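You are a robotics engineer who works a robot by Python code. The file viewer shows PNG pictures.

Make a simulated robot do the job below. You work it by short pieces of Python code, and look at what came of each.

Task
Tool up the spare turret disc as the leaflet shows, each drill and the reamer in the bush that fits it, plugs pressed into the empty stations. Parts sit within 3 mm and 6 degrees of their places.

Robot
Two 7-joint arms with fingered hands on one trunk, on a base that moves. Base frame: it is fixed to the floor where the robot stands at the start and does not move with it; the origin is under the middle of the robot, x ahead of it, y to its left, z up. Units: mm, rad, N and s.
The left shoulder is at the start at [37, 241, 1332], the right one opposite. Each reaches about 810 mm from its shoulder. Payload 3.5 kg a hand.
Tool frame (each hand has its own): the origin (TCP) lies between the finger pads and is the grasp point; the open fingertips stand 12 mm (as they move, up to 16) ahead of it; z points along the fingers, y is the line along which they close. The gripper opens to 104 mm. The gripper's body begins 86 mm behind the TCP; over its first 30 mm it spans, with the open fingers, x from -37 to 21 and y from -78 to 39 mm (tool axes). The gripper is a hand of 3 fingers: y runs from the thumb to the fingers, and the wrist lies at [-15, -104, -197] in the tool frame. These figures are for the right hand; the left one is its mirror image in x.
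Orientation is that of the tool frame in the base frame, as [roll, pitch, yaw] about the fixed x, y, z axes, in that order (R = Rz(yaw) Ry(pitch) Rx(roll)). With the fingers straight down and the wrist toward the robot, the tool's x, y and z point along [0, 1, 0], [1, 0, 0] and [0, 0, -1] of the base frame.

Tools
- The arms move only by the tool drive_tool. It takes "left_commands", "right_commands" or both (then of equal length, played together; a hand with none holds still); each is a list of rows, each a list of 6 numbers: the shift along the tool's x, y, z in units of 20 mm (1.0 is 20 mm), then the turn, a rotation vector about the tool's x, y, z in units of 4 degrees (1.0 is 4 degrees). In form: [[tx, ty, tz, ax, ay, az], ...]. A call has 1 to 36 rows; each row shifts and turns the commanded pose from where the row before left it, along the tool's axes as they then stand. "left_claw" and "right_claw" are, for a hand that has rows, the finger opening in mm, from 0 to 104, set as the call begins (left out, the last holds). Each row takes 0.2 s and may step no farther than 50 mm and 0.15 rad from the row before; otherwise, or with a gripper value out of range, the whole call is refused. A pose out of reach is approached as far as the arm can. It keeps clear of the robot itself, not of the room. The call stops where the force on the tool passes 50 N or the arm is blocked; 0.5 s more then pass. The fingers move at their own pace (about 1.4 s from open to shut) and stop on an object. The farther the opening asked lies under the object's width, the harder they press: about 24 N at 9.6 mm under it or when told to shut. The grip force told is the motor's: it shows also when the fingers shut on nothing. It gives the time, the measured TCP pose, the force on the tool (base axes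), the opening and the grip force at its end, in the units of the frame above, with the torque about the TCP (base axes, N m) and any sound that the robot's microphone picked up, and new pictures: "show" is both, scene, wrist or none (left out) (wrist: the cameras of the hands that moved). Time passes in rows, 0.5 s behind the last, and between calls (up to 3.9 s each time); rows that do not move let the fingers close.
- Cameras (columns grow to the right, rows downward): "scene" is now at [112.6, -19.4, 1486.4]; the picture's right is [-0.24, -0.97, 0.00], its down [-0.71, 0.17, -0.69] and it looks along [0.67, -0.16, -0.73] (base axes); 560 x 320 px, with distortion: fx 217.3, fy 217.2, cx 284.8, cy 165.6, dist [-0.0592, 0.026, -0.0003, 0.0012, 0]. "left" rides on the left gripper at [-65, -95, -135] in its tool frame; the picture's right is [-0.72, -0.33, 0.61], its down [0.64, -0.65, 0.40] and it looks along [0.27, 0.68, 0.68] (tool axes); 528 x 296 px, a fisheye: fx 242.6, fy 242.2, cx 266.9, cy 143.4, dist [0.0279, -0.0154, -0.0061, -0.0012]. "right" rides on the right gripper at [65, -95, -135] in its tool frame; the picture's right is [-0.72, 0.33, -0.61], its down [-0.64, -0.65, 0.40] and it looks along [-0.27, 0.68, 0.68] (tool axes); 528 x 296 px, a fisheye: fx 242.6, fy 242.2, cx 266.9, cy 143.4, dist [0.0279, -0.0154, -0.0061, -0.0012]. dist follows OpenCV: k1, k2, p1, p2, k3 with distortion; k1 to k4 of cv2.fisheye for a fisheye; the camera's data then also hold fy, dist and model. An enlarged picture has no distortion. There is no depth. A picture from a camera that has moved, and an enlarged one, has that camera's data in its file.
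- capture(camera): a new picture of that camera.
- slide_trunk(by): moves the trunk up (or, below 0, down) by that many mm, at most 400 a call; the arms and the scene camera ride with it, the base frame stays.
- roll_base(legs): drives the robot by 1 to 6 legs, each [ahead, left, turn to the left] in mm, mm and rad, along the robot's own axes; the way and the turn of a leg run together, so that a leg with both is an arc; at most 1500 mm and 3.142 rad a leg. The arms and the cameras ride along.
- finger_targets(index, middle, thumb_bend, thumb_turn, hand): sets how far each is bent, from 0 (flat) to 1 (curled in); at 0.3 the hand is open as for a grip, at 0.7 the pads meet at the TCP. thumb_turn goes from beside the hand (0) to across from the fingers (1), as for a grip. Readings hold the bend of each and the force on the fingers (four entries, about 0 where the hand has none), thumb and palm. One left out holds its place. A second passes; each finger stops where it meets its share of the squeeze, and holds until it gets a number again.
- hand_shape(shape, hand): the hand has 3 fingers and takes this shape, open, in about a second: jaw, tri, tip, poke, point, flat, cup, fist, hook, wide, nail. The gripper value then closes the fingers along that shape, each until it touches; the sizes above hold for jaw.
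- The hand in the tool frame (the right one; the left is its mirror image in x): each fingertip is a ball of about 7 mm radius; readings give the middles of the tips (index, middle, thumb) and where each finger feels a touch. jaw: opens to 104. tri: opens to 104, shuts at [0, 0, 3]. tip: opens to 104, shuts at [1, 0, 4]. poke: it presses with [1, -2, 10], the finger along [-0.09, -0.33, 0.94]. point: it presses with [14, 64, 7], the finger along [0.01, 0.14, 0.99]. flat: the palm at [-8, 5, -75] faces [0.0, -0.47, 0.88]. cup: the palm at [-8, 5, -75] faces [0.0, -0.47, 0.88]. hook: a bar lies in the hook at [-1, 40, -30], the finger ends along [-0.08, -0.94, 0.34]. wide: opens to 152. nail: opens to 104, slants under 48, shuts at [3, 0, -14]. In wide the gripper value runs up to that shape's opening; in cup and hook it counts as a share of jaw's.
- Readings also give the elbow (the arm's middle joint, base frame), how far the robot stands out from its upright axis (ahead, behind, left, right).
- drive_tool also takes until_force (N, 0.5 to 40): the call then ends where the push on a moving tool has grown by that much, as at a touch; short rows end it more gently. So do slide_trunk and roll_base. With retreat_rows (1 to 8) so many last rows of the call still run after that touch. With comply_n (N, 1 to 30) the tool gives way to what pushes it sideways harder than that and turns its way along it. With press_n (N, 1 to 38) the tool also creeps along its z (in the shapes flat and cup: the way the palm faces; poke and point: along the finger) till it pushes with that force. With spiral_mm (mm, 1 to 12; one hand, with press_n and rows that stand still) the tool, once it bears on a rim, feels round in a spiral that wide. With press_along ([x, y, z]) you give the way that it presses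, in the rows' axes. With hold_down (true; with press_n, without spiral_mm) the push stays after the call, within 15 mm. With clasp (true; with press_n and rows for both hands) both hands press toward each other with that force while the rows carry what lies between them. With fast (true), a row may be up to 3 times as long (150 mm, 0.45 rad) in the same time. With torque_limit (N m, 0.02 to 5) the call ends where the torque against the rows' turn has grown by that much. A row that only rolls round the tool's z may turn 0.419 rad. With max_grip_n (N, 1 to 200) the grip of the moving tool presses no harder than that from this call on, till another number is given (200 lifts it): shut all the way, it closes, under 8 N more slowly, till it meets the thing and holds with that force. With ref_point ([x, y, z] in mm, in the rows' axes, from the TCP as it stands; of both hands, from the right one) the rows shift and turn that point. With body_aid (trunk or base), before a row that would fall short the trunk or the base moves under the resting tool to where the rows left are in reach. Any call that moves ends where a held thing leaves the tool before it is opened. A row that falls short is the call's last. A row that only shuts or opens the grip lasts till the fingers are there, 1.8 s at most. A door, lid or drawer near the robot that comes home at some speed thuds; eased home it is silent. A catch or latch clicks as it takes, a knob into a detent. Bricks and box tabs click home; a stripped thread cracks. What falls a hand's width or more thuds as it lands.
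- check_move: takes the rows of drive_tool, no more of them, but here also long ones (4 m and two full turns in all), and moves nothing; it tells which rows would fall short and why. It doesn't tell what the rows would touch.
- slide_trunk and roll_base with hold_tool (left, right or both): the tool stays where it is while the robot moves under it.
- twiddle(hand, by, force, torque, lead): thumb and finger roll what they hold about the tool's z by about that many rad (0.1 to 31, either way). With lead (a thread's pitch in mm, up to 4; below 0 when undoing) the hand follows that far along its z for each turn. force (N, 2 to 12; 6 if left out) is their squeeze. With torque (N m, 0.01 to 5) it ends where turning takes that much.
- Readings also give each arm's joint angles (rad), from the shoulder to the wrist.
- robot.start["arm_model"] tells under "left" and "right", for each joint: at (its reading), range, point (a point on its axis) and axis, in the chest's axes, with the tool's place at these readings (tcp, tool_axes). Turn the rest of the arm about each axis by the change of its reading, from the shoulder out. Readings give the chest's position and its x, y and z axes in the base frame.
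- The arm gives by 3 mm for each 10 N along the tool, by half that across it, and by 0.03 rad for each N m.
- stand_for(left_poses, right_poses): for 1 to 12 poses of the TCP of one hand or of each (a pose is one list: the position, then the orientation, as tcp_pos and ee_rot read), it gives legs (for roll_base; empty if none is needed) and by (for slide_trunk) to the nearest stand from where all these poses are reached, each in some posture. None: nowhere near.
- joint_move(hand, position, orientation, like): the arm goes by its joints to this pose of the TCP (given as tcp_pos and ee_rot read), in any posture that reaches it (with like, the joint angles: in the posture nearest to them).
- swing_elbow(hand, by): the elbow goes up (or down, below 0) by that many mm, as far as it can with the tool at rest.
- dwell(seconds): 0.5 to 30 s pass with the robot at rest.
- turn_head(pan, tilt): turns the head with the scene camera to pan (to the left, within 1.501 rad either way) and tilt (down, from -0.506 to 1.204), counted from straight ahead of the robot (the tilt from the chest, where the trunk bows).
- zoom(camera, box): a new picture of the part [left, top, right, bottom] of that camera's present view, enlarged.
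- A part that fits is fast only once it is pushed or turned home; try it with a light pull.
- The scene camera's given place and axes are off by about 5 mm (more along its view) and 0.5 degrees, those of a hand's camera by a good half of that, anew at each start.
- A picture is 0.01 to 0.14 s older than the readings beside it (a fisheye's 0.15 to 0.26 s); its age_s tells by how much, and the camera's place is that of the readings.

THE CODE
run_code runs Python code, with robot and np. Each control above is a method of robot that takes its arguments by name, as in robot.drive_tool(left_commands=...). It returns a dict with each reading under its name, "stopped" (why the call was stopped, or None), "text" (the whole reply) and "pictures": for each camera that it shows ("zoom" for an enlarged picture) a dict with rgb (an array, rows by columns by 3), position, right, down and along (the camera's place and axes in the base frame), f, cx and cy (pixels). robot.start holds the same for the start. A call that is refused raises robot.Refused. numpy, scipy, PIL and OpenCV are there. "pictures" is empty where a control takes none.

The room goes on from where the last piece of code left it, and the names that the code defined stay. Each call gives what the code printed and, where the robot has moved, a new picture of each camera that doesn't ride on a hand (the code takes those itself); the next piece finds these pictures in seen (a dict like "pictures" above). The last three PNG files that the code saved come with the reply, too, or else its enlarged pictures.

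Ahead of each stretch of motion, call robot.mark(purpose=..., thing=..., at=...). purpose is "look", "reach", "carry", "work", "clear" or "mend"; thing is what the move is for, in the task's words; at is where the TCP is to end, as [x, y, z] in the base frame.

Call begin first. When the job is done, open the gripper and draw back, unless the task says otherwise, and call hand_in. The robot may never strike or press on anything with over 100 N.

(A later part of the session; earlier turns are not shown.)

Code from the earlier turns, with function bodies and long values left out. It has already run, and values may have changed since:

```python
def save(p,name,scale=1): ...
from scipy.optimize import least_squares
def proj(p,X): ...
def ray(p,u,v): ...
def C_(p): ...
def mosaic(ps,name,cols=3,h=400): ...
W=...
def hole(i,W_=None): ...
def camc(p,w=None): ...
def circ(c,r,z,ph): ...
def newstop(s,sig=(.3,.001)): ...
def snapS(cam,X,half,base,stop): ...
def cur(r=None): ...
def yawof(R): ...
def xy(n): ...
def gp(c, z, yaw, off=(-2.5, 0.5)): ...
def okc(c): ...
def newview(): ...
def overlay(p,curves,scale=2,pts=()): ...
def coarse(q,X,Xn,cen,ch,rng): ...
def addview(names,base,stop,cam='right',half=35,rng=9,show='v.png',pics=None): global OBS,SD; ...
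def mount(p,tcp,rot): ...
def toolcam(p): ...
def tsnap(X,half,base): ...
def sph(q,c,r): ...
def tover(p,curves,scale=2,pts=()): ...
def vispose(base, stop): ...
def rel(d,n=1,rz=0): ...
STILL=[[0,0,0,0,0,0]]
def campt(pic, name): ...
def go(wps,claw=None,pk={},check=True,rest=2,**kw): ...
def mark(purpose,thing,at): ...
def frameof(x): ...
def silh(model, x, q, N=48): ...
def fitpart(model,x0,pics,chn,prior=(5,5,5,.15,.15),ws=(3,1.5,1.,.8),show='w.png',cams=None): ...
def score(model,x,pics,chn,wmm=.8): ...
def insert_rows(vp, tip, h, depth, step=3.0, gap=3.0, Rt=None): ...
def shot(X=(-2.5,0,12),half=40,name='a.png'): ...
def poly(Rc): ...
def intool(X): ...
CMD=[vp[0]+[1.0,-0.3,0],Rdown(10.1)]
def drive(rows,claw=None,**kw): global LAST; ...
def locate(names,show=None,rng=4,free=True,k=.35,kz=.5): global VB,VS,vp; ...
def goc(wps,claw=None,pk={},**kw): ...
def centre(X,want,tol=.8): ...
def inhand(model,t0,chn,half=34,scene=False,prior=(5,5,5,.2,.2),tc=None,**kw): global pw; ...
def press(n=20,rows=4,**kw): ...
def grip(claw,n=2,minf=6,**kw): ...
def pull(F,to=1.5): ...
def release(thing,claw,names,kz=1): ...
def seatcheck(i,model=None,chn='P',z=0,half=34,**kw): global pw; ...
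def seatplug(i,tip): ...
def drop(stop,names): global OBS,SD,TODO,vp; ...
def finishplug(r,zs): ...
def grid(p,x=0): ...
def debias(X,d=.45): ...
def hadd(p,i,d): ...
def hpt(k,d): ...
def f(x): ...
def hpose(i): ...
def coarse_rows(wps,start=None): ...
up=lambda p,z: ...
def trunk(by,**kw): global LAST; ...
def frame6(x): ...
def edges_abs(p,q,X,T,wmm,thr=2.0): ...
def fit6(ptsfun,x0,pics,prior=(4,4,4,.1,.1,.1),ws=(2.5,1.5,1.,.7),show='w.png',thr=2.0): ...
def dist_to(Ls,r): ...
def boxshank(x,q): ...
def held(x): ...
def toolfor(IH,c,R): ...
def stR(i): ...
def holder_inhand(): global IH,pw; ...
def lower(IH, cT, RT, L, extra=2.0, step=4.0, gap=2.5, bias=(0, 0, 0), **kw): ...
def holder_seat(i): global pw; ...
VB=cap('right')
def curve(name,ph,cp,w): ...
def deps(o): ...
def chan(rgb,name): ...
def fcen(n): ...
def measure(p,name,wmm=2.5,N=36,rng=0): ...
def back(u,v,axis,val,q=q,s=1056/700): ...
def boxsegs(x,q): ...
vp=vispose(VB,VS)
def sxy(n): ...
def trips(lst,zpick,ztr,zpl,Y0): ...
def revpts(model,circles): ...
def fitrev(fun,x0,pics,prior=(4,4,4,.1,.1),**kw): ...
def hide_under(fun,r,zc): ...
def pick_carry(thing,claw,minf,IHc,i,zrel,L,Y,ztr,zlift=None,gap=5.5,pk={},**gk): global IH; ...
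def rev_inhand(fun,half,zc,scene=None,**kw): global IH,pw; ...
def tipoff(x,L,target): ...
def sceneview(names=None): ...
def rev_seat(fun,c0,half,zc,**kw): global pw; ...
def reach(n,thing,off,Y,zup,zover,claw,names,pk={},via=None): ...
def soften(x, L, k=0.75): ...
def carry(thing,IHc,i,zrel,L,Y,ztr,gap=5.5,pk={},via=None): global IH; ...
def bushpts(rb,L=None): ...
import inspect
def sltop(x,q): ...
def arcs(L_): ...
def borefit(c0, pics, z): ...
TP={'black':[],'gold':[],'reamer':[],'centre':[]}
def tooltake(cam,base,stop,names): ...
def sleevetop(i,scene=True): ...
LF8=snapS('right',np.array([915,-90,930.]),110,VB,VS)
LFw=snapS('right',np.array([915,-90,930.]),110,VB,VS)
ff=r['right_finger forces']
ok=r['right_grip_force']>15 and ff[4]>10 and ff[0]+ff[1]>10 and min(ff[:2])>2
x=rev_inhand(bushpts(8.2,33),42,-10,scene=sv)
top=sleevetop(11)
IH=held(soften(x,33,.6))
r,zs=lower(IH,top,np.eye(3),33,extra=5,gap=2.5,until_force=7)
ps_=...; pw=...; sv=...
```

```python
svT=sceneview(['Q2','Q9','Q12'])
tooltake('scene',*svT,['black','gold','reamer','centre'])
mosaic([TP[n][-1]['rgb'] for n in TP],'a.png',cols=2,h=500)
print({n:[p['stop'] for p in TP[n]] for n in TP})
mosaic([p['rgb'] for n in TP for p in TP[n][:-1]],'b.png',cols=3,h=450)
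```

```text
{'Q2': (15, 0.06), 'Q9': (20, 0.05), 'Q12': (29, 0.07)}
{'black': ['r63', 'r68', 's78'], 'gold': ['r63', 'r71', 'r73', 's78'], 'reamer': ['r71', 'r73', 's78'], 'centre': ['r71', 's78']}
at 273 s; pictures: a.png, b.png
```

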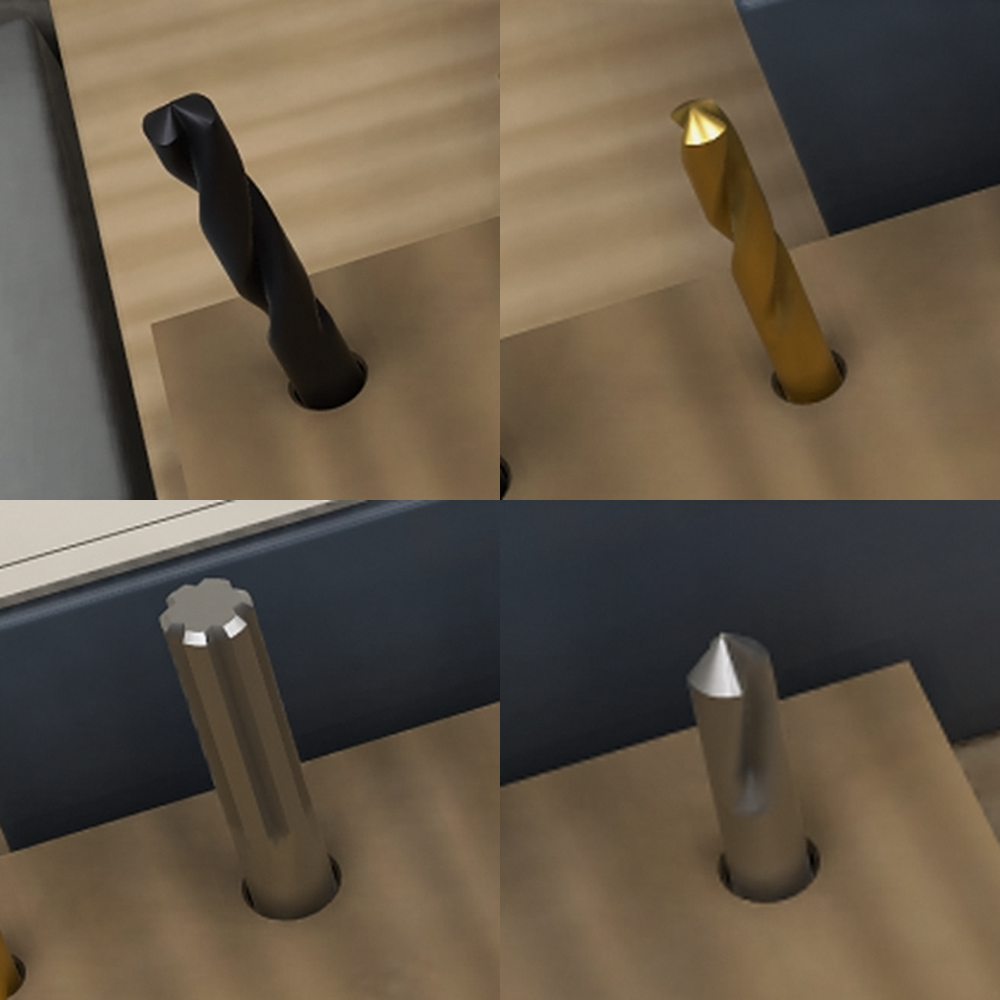

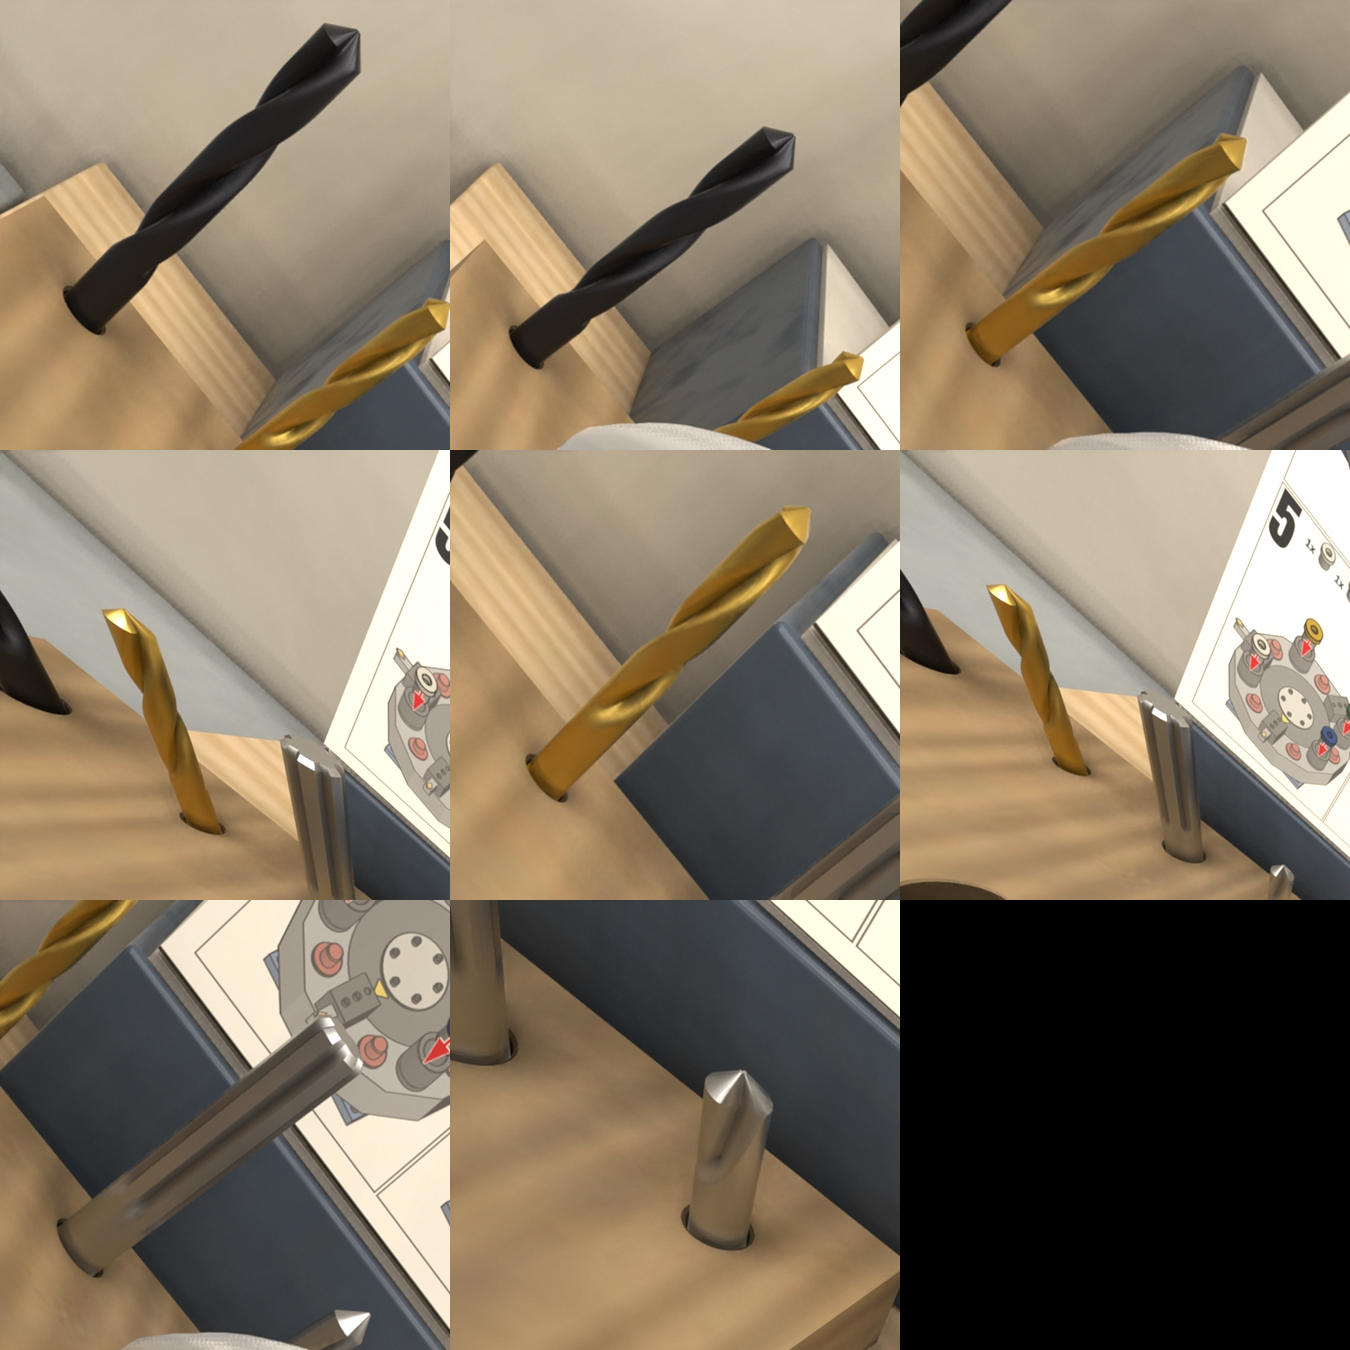

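```python
print([TP[n][-1]['rgb'].shape for n in TP])
def rel2(p,u,s): h=p['rgb'].shape[0];return (np.array(u,float)+.5)*h/s-.5
def tri2(ps,us,ss):
    qs=[camc(p) for p in ps];uu=[rel2(p,u,s) for p,u,s in zip(ps,us,ss)]
    f=lambda X:np.concatenate([(proj(q,X[None])[0]-u)*np.linalg.norm(X-q['position'])/q['f'] for q,u in zip(qs,uu)])
    s=least_squares(f,[860,-100,930.]);return s.x,np.abs(s.fun).max()
TIP=dict(black=[(358,29),(344,133),(174,104)],gold=[(345,138),(123,159),(358,58),(202,104)],reamer=[(265,256),(345,140),(208,103)],centre=[(293,171),(224,134)])
BAS=dict(black=[(85,310),(77,347),(328,380)],gold=[(83,345),(202,373),(97,328),(309,377)],reamer=[(284,401),(80,347),(291,385)],centre=[(268,327),(270,367)])
TT={};TB={}
for n in TP:
    ss=[450]*(len(TP[n])-1)+[500]
    TT[n],e1=tri2(TP[n],TIP[n],ss);TB[n],e2=tri2(TP[n],BAS[n],ss);print(n,'tip',TT[n],round(e1,2),'base',TB[n],round(e2,2))
LFs=snapS('scene',np.array([915,-90,930.]),110,*svT);save(LFs,'a.png',3)
```

```text
[(318, 560, 3), (318, 560, 3), (318, 560, 3), (318, 560, 3)]
black tip [883.39  23.77 990.92] 32.64 base [875.28  27.63 893.74] 33.96
gold tip [877.35 -50.99 966.34] 28.21 base [878.75 -49.66 881.07] 32.15
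reamer tip [ 877.05 -118.71  972.72] 27.77 base [ 879.02 -116.76  874.85] 30.93
centre tip [ 896.2  -181.45  907.72] 5.41 base [ 896.39 -181.57  842.68] 8.64
at 273 s; pictures: a.png
```

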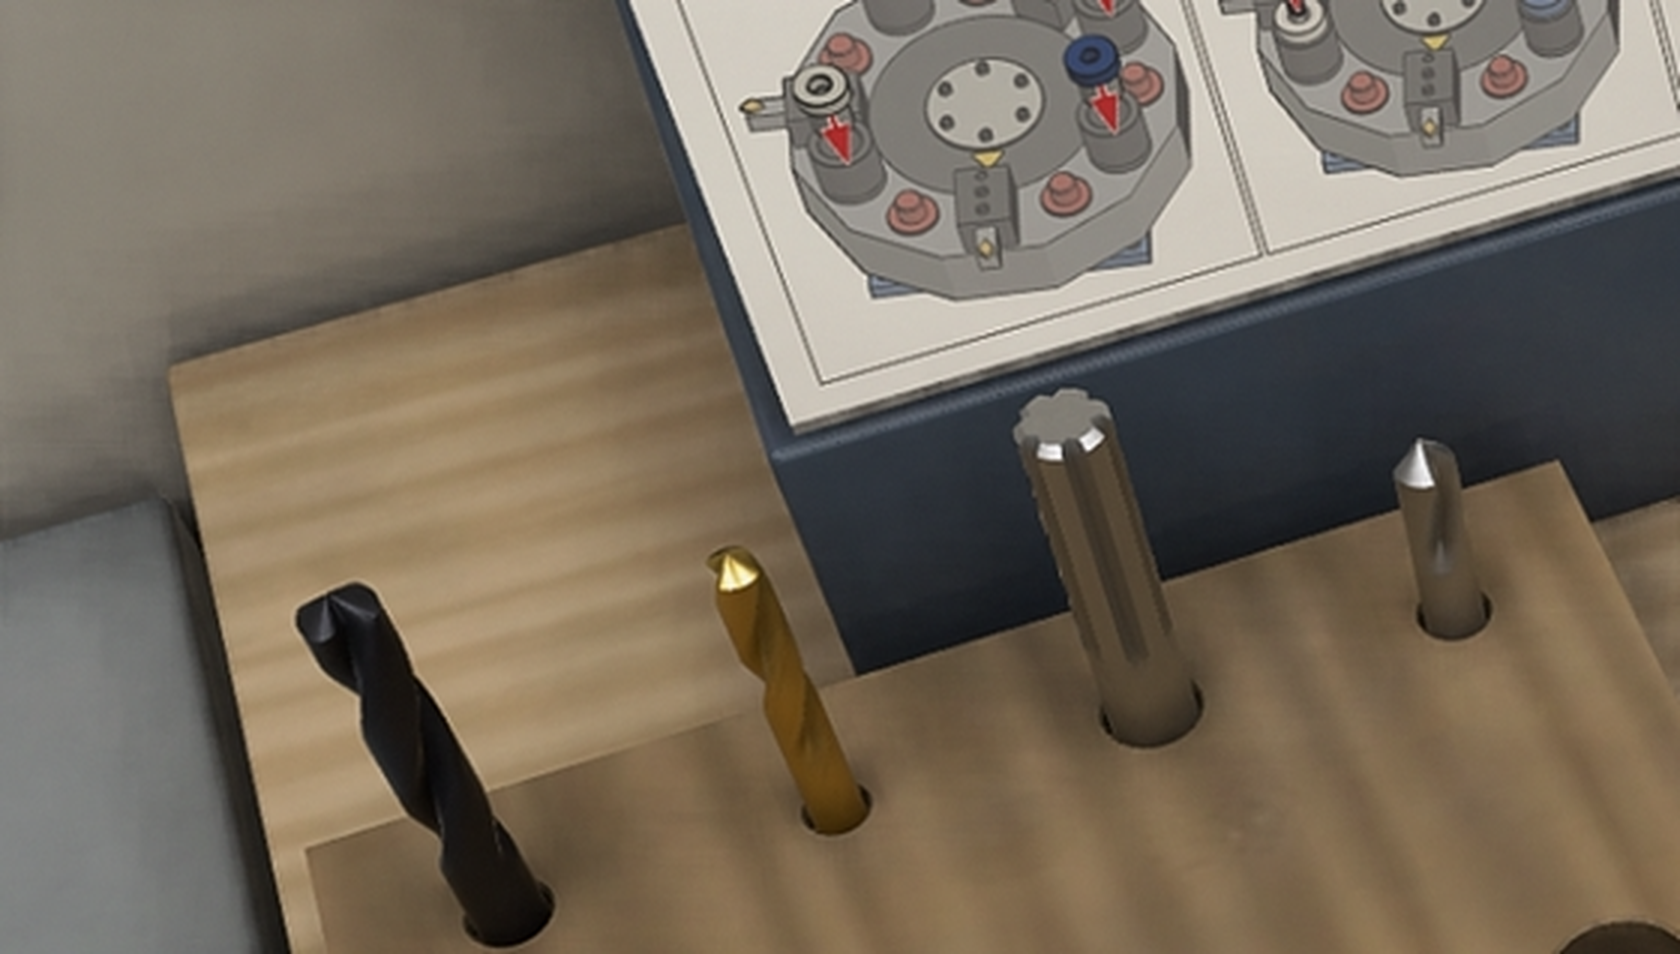

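```python
def rel2(p,u,s):
    h,w=p['rgb'].shape[:2]
    if s is None: return np.array(u,float)
    return (np.array(u,float)+.5)*h/s-.5+[(w-h)/2,0]
for n in TP:
    ss=[450]*(len(TP[n])-1)+[500]
    TT[n],e1=tri2(TP[n],TIP[n],ss);TB[n],e2=tri2(TP[n],BAS[n],ss);print(n,'tip',TT[n],round(e1,2),'base',TB[n],round(e2,2))
def T(ps,us): return tri2(ps,us,[None]*len(ps))
print('leaflet corner',T([LFs,LFw,LF8],[np.array([791,427])/3,np.array([505,380])/2,np.array([635,572])/2]))
print('box corner',T([LFs,LFw],[np.array([775,455])/3,np.array([464,381])/2]))
print('leaflet inner corner',T([LFs,LFw,LF8],[np.array([822,384])/3,np.array([555,389])/2,np.array([677,583])/2]))
print('leaflet divider',T([LFs,LFw,LF8],[np.array([1264,254])/3,np.array([818,738])/2,np.array([977,857])/2]))
print(W['zT'])
```

```text
black tip [876.08  13.44 989.92] 1.01 base [876.04  13.24 887.26] 0.4
gold tip [869.19 -58.86 969.61] 1.56 base [869.04 -58.62 886.54] 0.5
reamer tip [ 861.56 -130.31  979.3 ] 0.47 base [ 861.36 -129.95  886.28] 0.81
centre tip [ 853.6  -201.84  942.86] 0.06 base [ 853.86 -201.63  885.72] 0.05
leaflet corner (array([923.35, -83.85, 946.25]), np.float64(1.17324517002947))
box corner (array([921.93, -77.82, 940.25]), np.float64(0.38406154195877296))
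leaflet inner corner (array([925.92, -93.47, 951.67]), np.float64(0.9192066467180209))
leaflet divider (array([ 914.66, -192.94,  952.43]), np.float64(0.6396800125364791))
887.1540554042327
at 273 s; pictures: none, as the robot has not moved
```

```python
b=robot.zoom(camera='scene',box=[250,70,300,110])['pictures']['zoom']['rgb'];mosaic([b],'a.png',cols=1,h=900)
ph_=snapS('scene',vp[0]+[0,0,50],100,*svT)
w_=lambda X:np.array(X,float)@vp[1].T+vp[0]
cs=[w_([[6,y,z] for y in np.arange(-70,71,2.)]) for z in (0,-20,-40,-60,-80)]+[w_([[6,y,z] for z in np.arange(-90,11,2.)]) for y in (40,50,60,70)]
from PIL import Image
Image.fromarray(overlay(ph_,cs,3)).save('b.png')
```

```text
at 273 s; pictures: a.png, b.png
```

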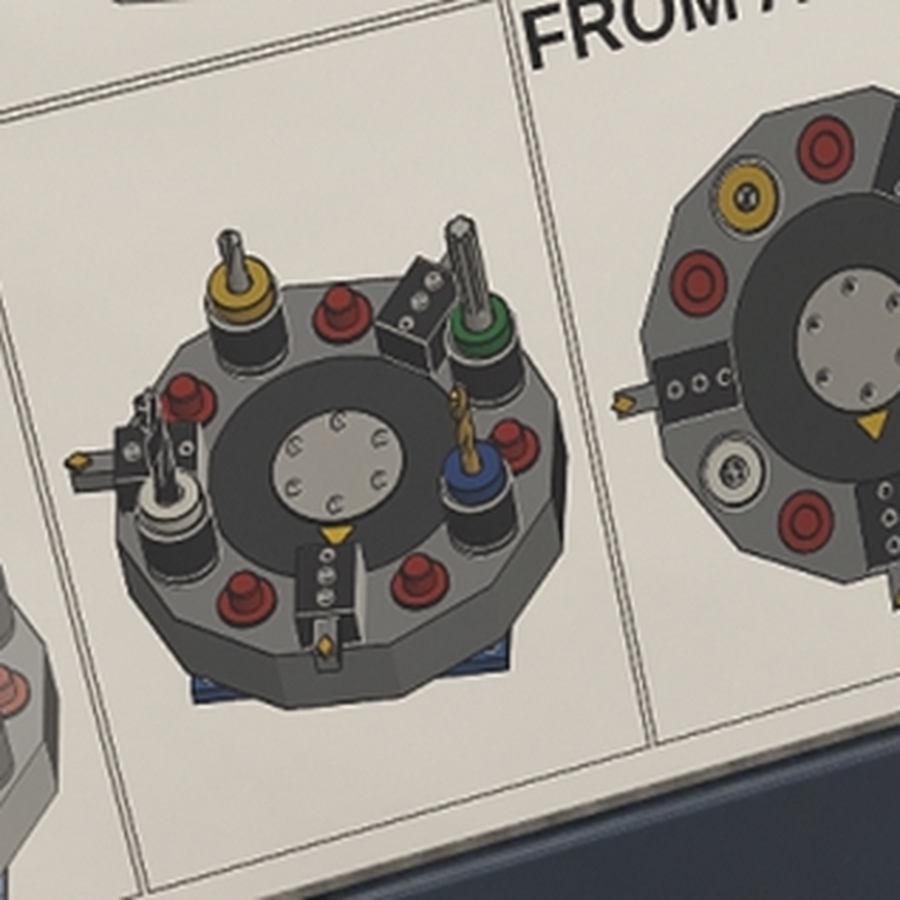

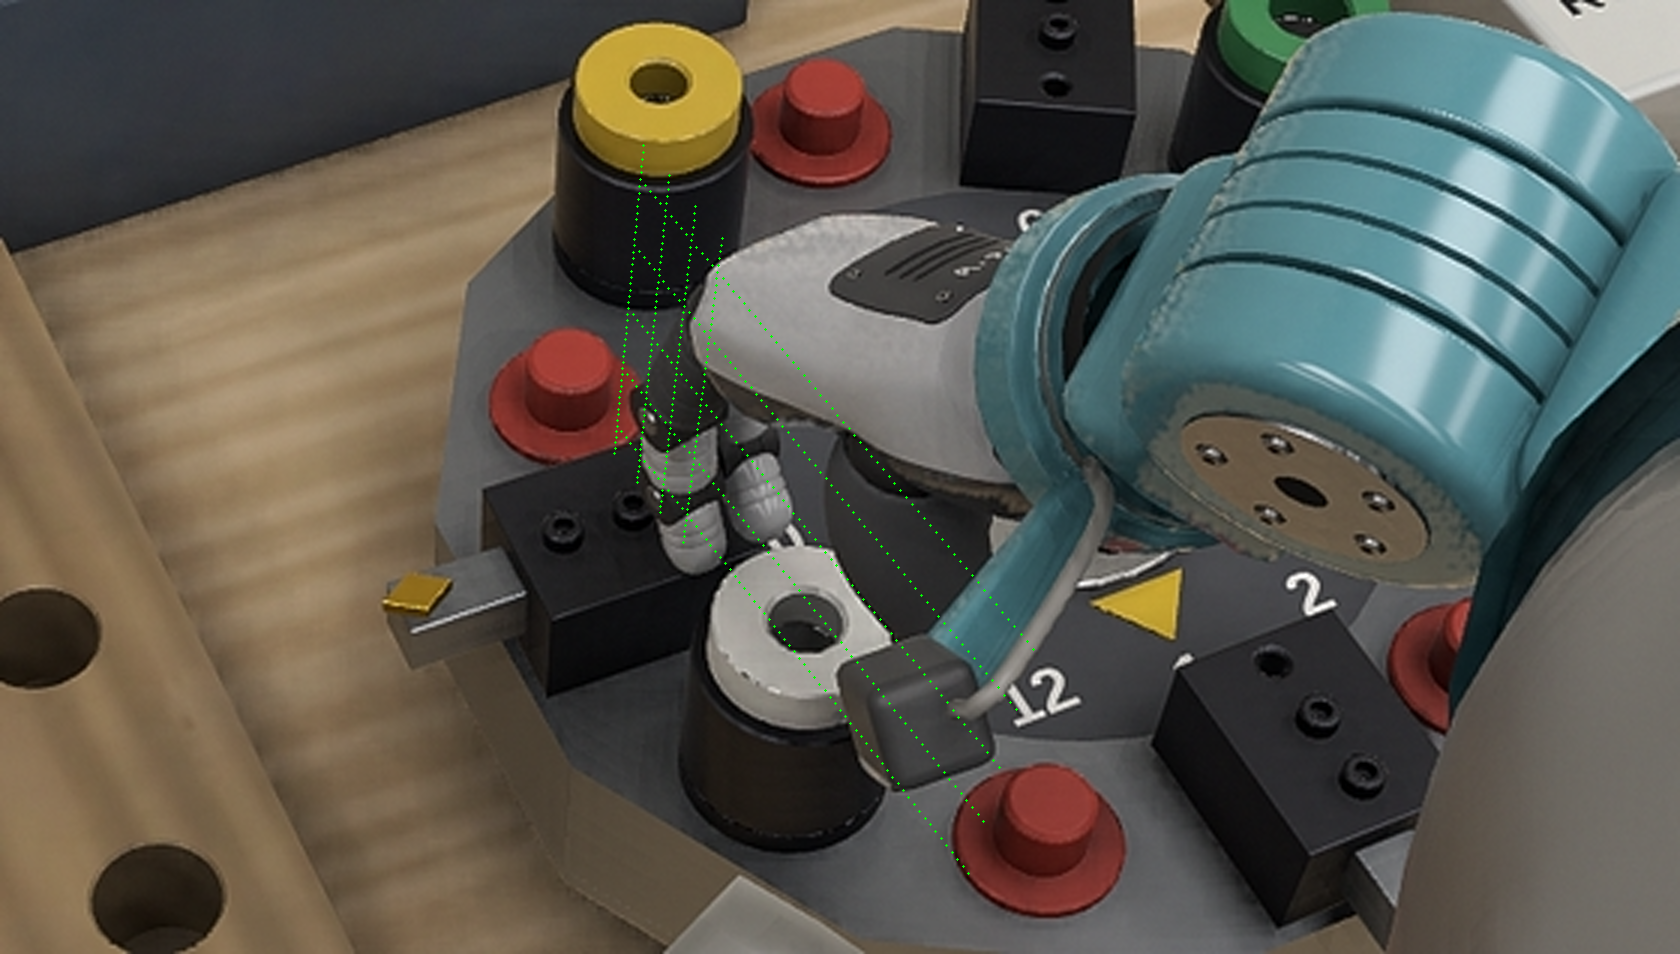

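```python
pf=snapS('right',w_([[8,40,-30]])[0],55,VB,VS);save(pf,'a.png',2)
pf2=snapS('scene',w_([[8,40,-30]])[0],45,*svT);save(pf2,'b.png',3)
```

```text
at 273 s; pictures: a.png, b.png
```

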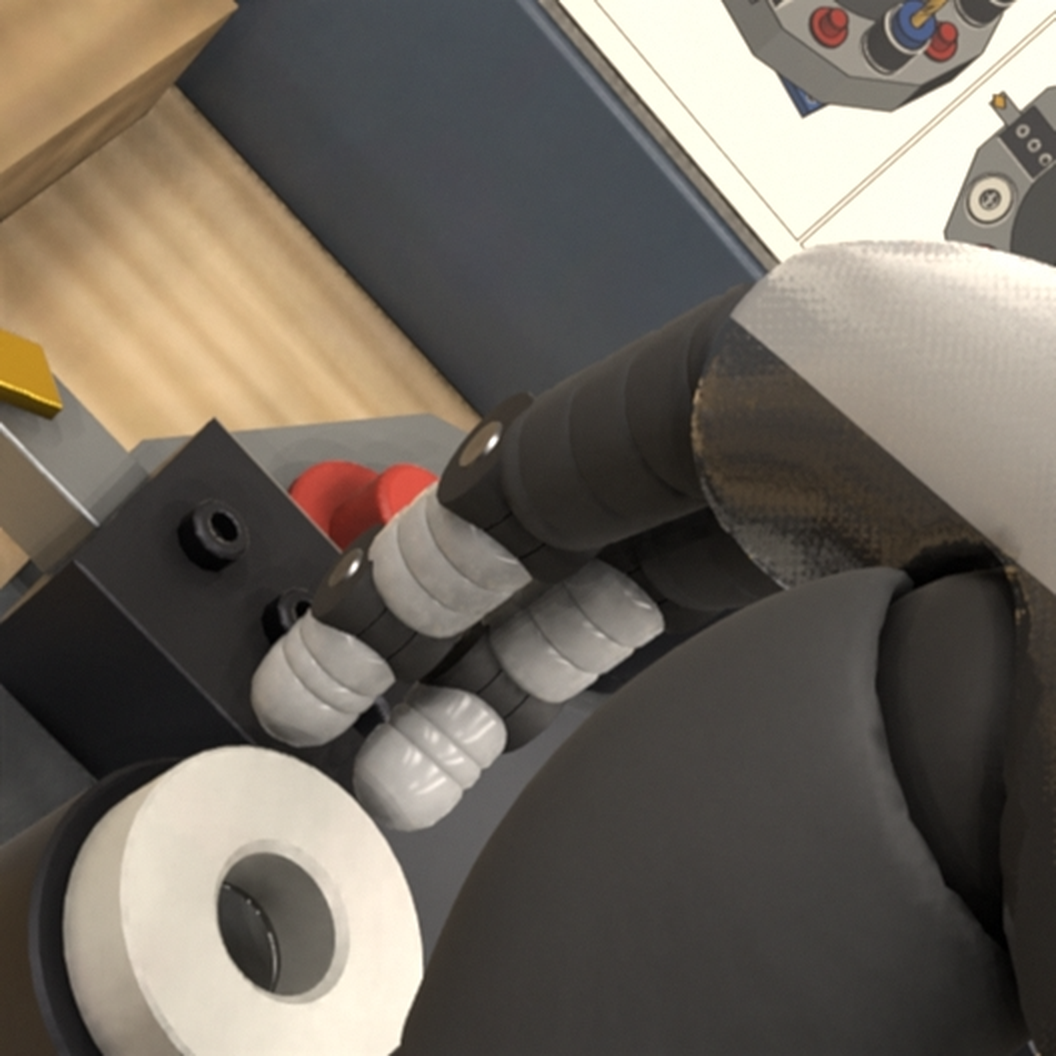

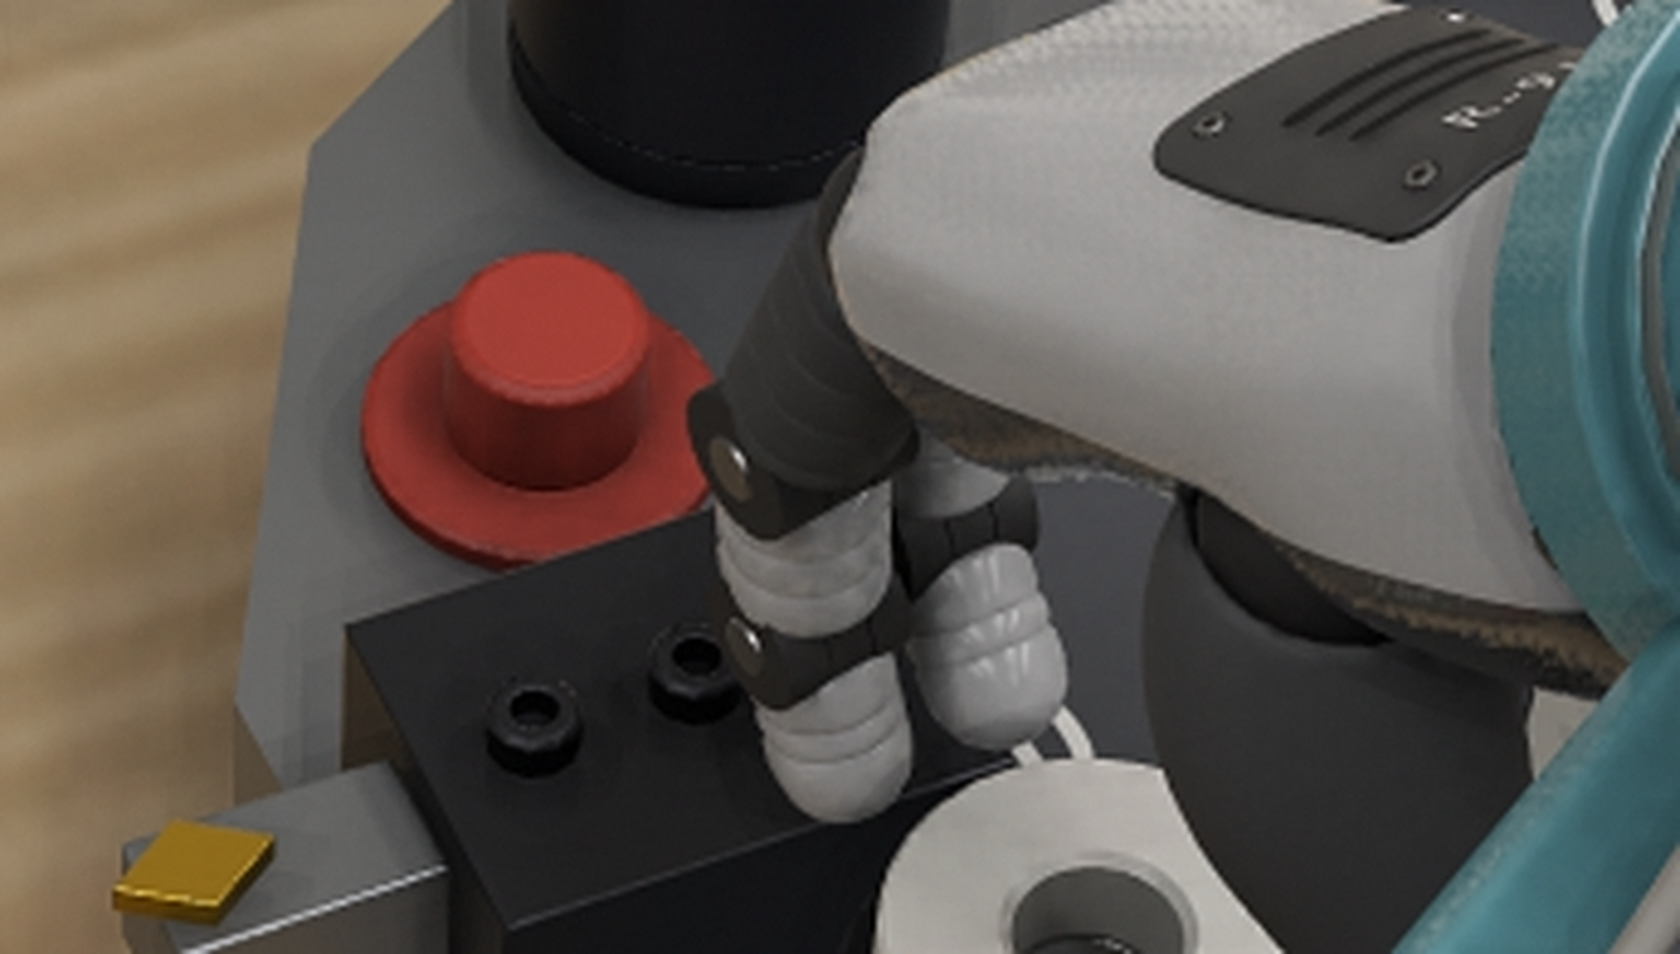

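```python
for nm,u1,u2 in [('PIP',(482,443),(730,468)),('DIP',(345,567),(743,643))]:
    X,e=T([pf,pf2],[np.array(u1)/2,np.array(u2)/3]);print(nm,intool(X),e)
    q=camc(pf);d=vp[1].T@ray(q,*(np.array(u1)/2));o=intool(q['position'])
    print([np.round(o+d*(xx-o[0])/d[0],1) for xx in (14,18,22)])
```

```text
PIP [ 17.66  42.19 -36.68] 0.09960767260019966
[array([ 14. ,  52.5, -29.4]), array([ 18. ,  40.9, -37.6]), array([ 22. ,  29.4, -45.8])]
DIP [ 15.01  40.87 -10.42] 0.0664474395517438
[array([14. , 43.8, -7.7]), array([ 18. ,  32.9, -17.7]), array([ 22. ,  22.1, -27.6])]
at 273 s; pictures: none, as the robot has not moved
```

```python
TR=dict(black=8.,gold=6.,reamer=10.,centre=7.)
TXY={n:np.r_[(TT[n][:2]+TB[n][:2])/2,W['zT']] for n in TR}
def rodpts(r,z0,z1,arc=None):
    def fun(x,q):
        c,R=frameof(x[:5]);cp=R.T@(q['position']-c);a=np.arctan2(cp[1],cp[0]);b=np.arccos(r/np.hypot(*cp[:2]));zz=np.arange(z0,z1+.1,1.5);out=[]
        for sg in (1,-1): out.append(np.c_[circ([0,0],r,zz,a+sg*b+0*zz),np.tile([0,0,1.],(len(zz),1))])
        for ra,za,am in (arc or []):
            ph=a+np.radians(np.arange(-am,am+.1,7.));out.append(np.c_[circ([0,0],ra,za,ph),-np.sin(ph),np.cos(ph),0*ph])
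        return np.concatenate(out)
    return fun
def rawview():
    global VB,VS,vp
    VB,VS=newview();vp=vispose(VB,VS);print('pose',vp[0],'cmd',CMD[0])
def reachtool(n,thing,zg,Y,claw,zup,off=(-1.5,1.4),via=None):
    tg=gp(TXY[n],zg,Y,off);mark('reach',thing,tg);zo=max(zup if via is None else 0,TT[n][2]+34)
    goc([(up(CMD[0],zup),yawof(CMD[1]))]+([via] if via else [])+[(up(tg,zo),Y),(tg,Y)],claw=claw,pk=dict(blend=24,vend=9));rawview()
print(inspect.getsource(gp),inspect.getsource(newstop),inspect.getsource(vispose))
rows=coarse_rows([(up(CMD[0],1015),0),(gp(TXY['reamer'],1015,-8,(0,0)),-8),(gp(TXY['reamer'],945,-8,(0,0)),-8),(gp(TXY['reamer'],1110,-8,(0,0)),-8),(gp(hole(5),1110,-25,(0,0)),-25),(gp(hole(5),1025,-25,(0,0)),-25)])
c=robot.check_move(right_commands=rows);print(okc(c),c['text'][:400])
```

```text
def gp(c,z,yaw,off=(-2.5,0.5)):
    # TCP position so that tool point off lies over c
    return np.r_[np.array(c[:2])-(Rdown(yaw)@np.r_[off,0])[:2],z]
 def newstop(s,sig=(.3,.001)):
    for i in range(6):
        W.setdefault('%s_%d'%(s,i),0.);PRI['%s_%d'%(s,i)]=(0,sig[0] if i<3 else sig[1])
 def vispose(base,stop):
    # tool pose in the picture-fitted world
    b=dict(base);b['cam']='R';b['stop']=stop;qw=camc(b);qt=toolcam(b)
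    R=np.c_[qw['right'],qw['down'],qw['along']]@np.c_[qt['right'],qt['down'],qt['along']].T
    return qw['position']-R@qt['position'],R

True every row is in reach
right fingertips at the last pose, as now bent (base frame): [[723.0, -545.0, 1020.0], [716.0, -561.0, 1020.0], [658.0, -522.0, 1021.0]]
at 273 s; pictures: scene
```

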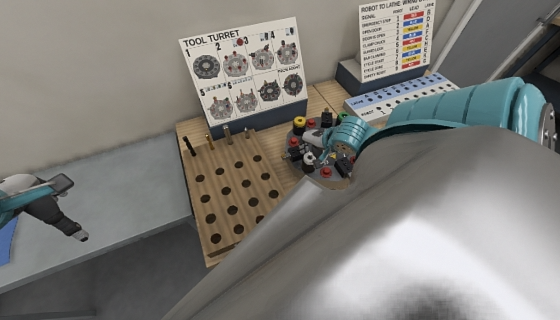

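```python
reachtool('reamer','reamer',945,-8,48,1015)
def intray(n,z1,hr=1.5,scene=True):
    global pw,ps_,sv
    c0=TXY[n];pw=snapS('right',c0+[0,0,z1/2],z1/2+14,VB,VS);pics=[pw]
    x=fitrev(rodpts(TR[n],3,z1,[(TR[n]+hr,0,80)]),np.r_[c0,0,0],pics,prior=(3,3,1.5,.01,.01))
    c,R=frameof(x);print('foot in tool',intool(c),'axis at pads',intool(c+R@[0,0,vp[0][2]-3.5-c[2]]));return x
x=intray('reamer',45);save(VB,'a.png',2)
```

```text
16 rows
t 276.7 stop: None | tcp [ 858.6 -127.9  943.5] yaw -7.95 tilt [-0.28 -0.13] F [0.2, -0.5, 0.3] T [-0.02, 0.01, 0.02] gap 47.6 grip 0.0 
   ff [0.1, 0.0, 0.0, 0.1, 0.1, 0.0] tips [[6.0, 30.8, 3.4], [-10.9, 31.2, 3.4], [-0.3, -31.8, 2.4]] q [0.602, 0.304, -0.333, 1.038, 0.028, -1.023, 0.703] chest 1403.4
   >> right joints allow a turn about the tool's z of: [0.873, -1.047]
pose [ 859.11 -127.09  942.22] cmd [ 860.28 -128.45  945.  ]
fit [ 861.25 -129.3   883.49] tilt,yaw [ 0.32  0.02 -0.  ] sd [0.63 0.65 1.61] [0.61 0.55 0.01] n [61] med 0.06
foot in tool [-1.78  2.57 58.73] axis at pads [-2.18  2.5   3.5 ]
at 277 s; pictures: scene, w.png, a.png
```

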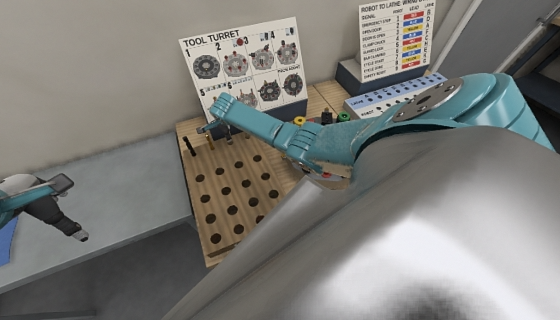

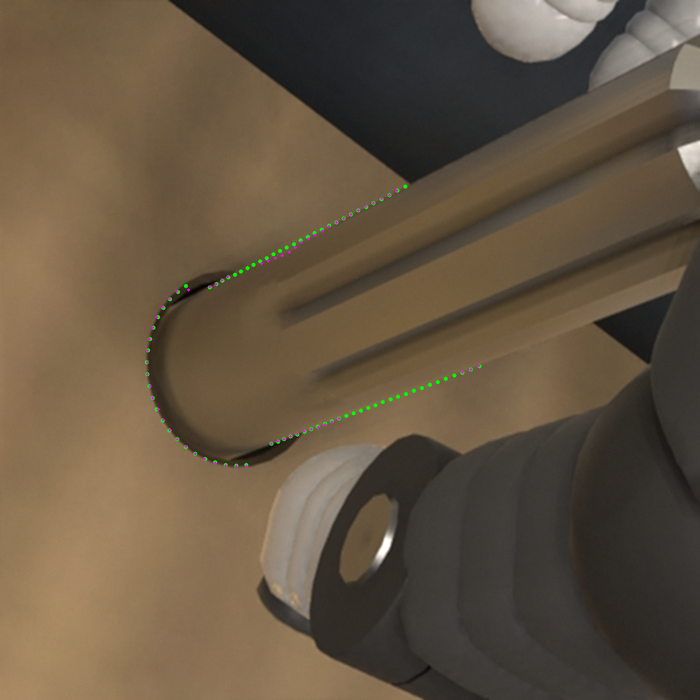

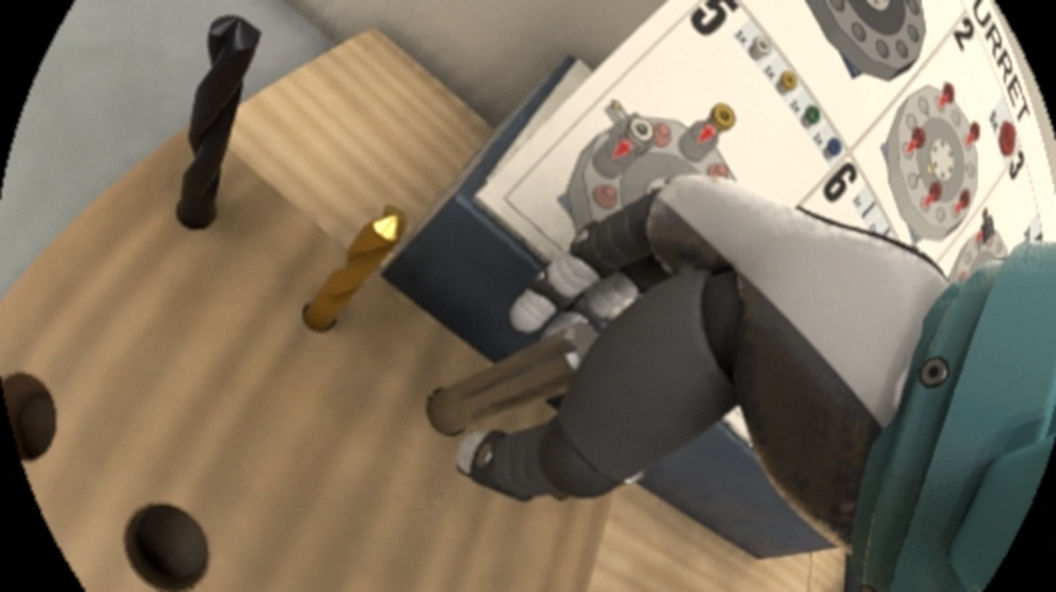

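```python
ok=grip(0,n=3,minf=8);print(ok);rawview();x=intray('reamer',45);save(VB,'a.png',2)
```

```text
t 279.0 stop: None | tcp [ 860.3 -127.4  943.6] yaw -7.95 tilt [-0.16 -0.04] F [-0.1, 0.2, -0.8] T [0.02, -0.01, 0.02] gap 9.3 grip 16.8 
   ff [11.4, 8.0, 0.1, 0.0, 15.3, 0.0] tips [[6.0, 12.4, 3.6], [-10.5, 12.5, 3.6], [0.4, -15.4, 3.2]] q [0.604, 0.304, -0.333, 1.035, 0.03, -1.019, 0.703] chest 1403.4
   >> right joints allow a turn about the tool's z of: [0.873, -1.047]
touch [[3.1, 6.4, 4.2], [-8.1, 7.4, 4.7], [0.1, -10.5, 2.9]]
True
pose [ 860.27 -127.79  943.51] cmd [ 860.28 -128.45  945.  ]
fit [ 861.88 -130.29  884.78] tilt,yaw [ 1.89 -0.   -0.  ] sd [0.85 0.76 2.1 ] [0.61 0.57 0.01] n [59] med 0.11
foot in tool [-2.07  2.07 58.73] axis at pads [-4.04  2.2   3.54]
at 279 s; pictures: scene, w.png, a.png
```

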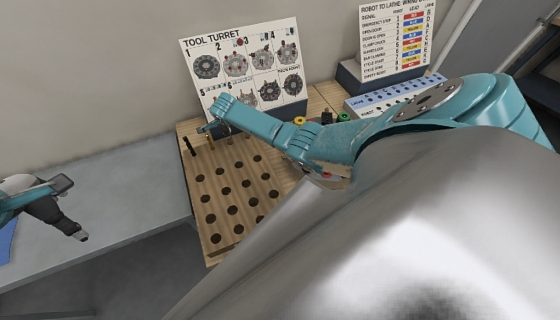

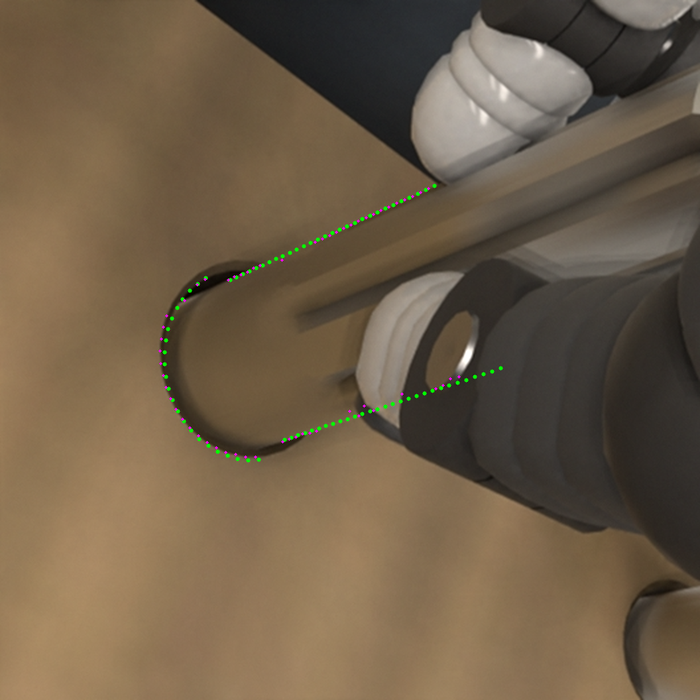

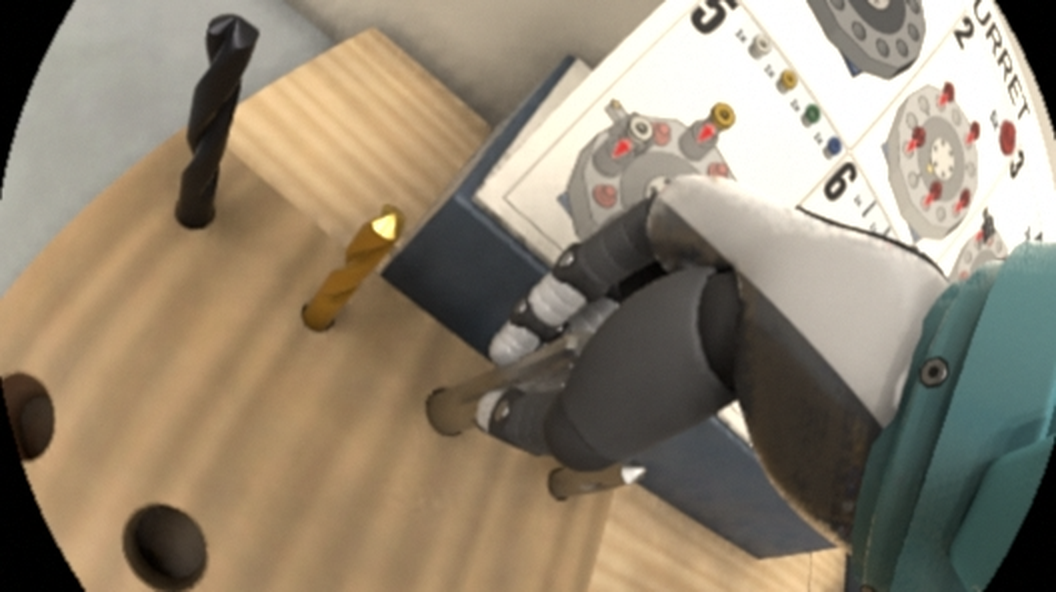

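```python
ZB=W['zD']+45.55+13.3   # top of a seated bush
def carrytool(thing,i,Lb,Y,zclear,off=(-2,1.5),gap=5.5,over=18,f=.35,pk={}):
    global IH
    zh=ZB+gap+Lb;tg=gp(hole(i),zh,Y,off);mark('carry',thing,tg-[0,0,gap+45]);p0=CMD[0].copy();Y0=yawof(CMD[1])
    via=up(p0+(tg-p0)*f,zh+over);IH=(np.array([off[0],off[1],Lb]),np.diag([1,-1,-1.]))
    goc([(up(p0,zclear),CMD[1].copy()),(via,Y0+(Y-Y0)*f),(up(tg,zh+over),Y),(tg,Y)],pk=dict(dict(blend=28,acc=8,vmax=38,vend=7),**pk))
carrytool('reamer',5,97,-25,1050)
locate(['Q4','Q7','ring'],show='v.png');sv=sceneview(['Q2','Q4','Q7','Q9','Q12'])
c5=np.r_[hole(5)[:2],ZB]
pw=snapS('right',c5+[0,0,25],45,VB,VS);ps_=snapS('scene',c5+[0,0,35],55,*sv);mosaic([pw['rgb'],ps_['rgb']],'a.png',cols=2,h=700)
```

```text
22 rows
t 282.2 stop: stopped in row 14 (right hand): the held thing left the tool; the commanded pose is now the measured one | tcp [ 754.1 -385.6 1101.6] yaw -18.78 tilt [-0.18 -0.06] F [1.3, 1.0, -0.2] T [-0.01, 0.04, 0.0] gap 0.0 grip 19.6 
   ff [0.1, 0.1, 0.0, 0.0, 0.0, 0.0] tips [[5.7, 5.0, 5.5], [-11.0, 4.0, 4.6], [-0.8, -6.7, 4.5]] q [-0.002, 0.787, 0.365, 1.862, 0.478, -1.464, 0.553] chest 1404.9
   >> right joints allow a turn about the tool's z of: [2.618, -2.269]
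   >> heard: thud
   >> stopped in row 14 (right hand): the held thing left the tool; the commanded pose is now the measured one
{'Q7': (26, 0.18), 'ring': (46, 0.14)}
vis [ 753.09 -386.55 1102.42] yaw -18.75 [0.16 0.31] read [ 754.1 -385.6 1101.6] vis-cmd [12.41 26.21  0.35] [ 0.31 -0.16  1.15]
{'Q2': (15, 0.06), 'Q4': (18, 0.03), 'Q7': (25, 0.03), 'Q9': (23, 0.05), 'Q12': (29, 0.04)}
at 282 s; pictures: scene, v.png, a.png
```

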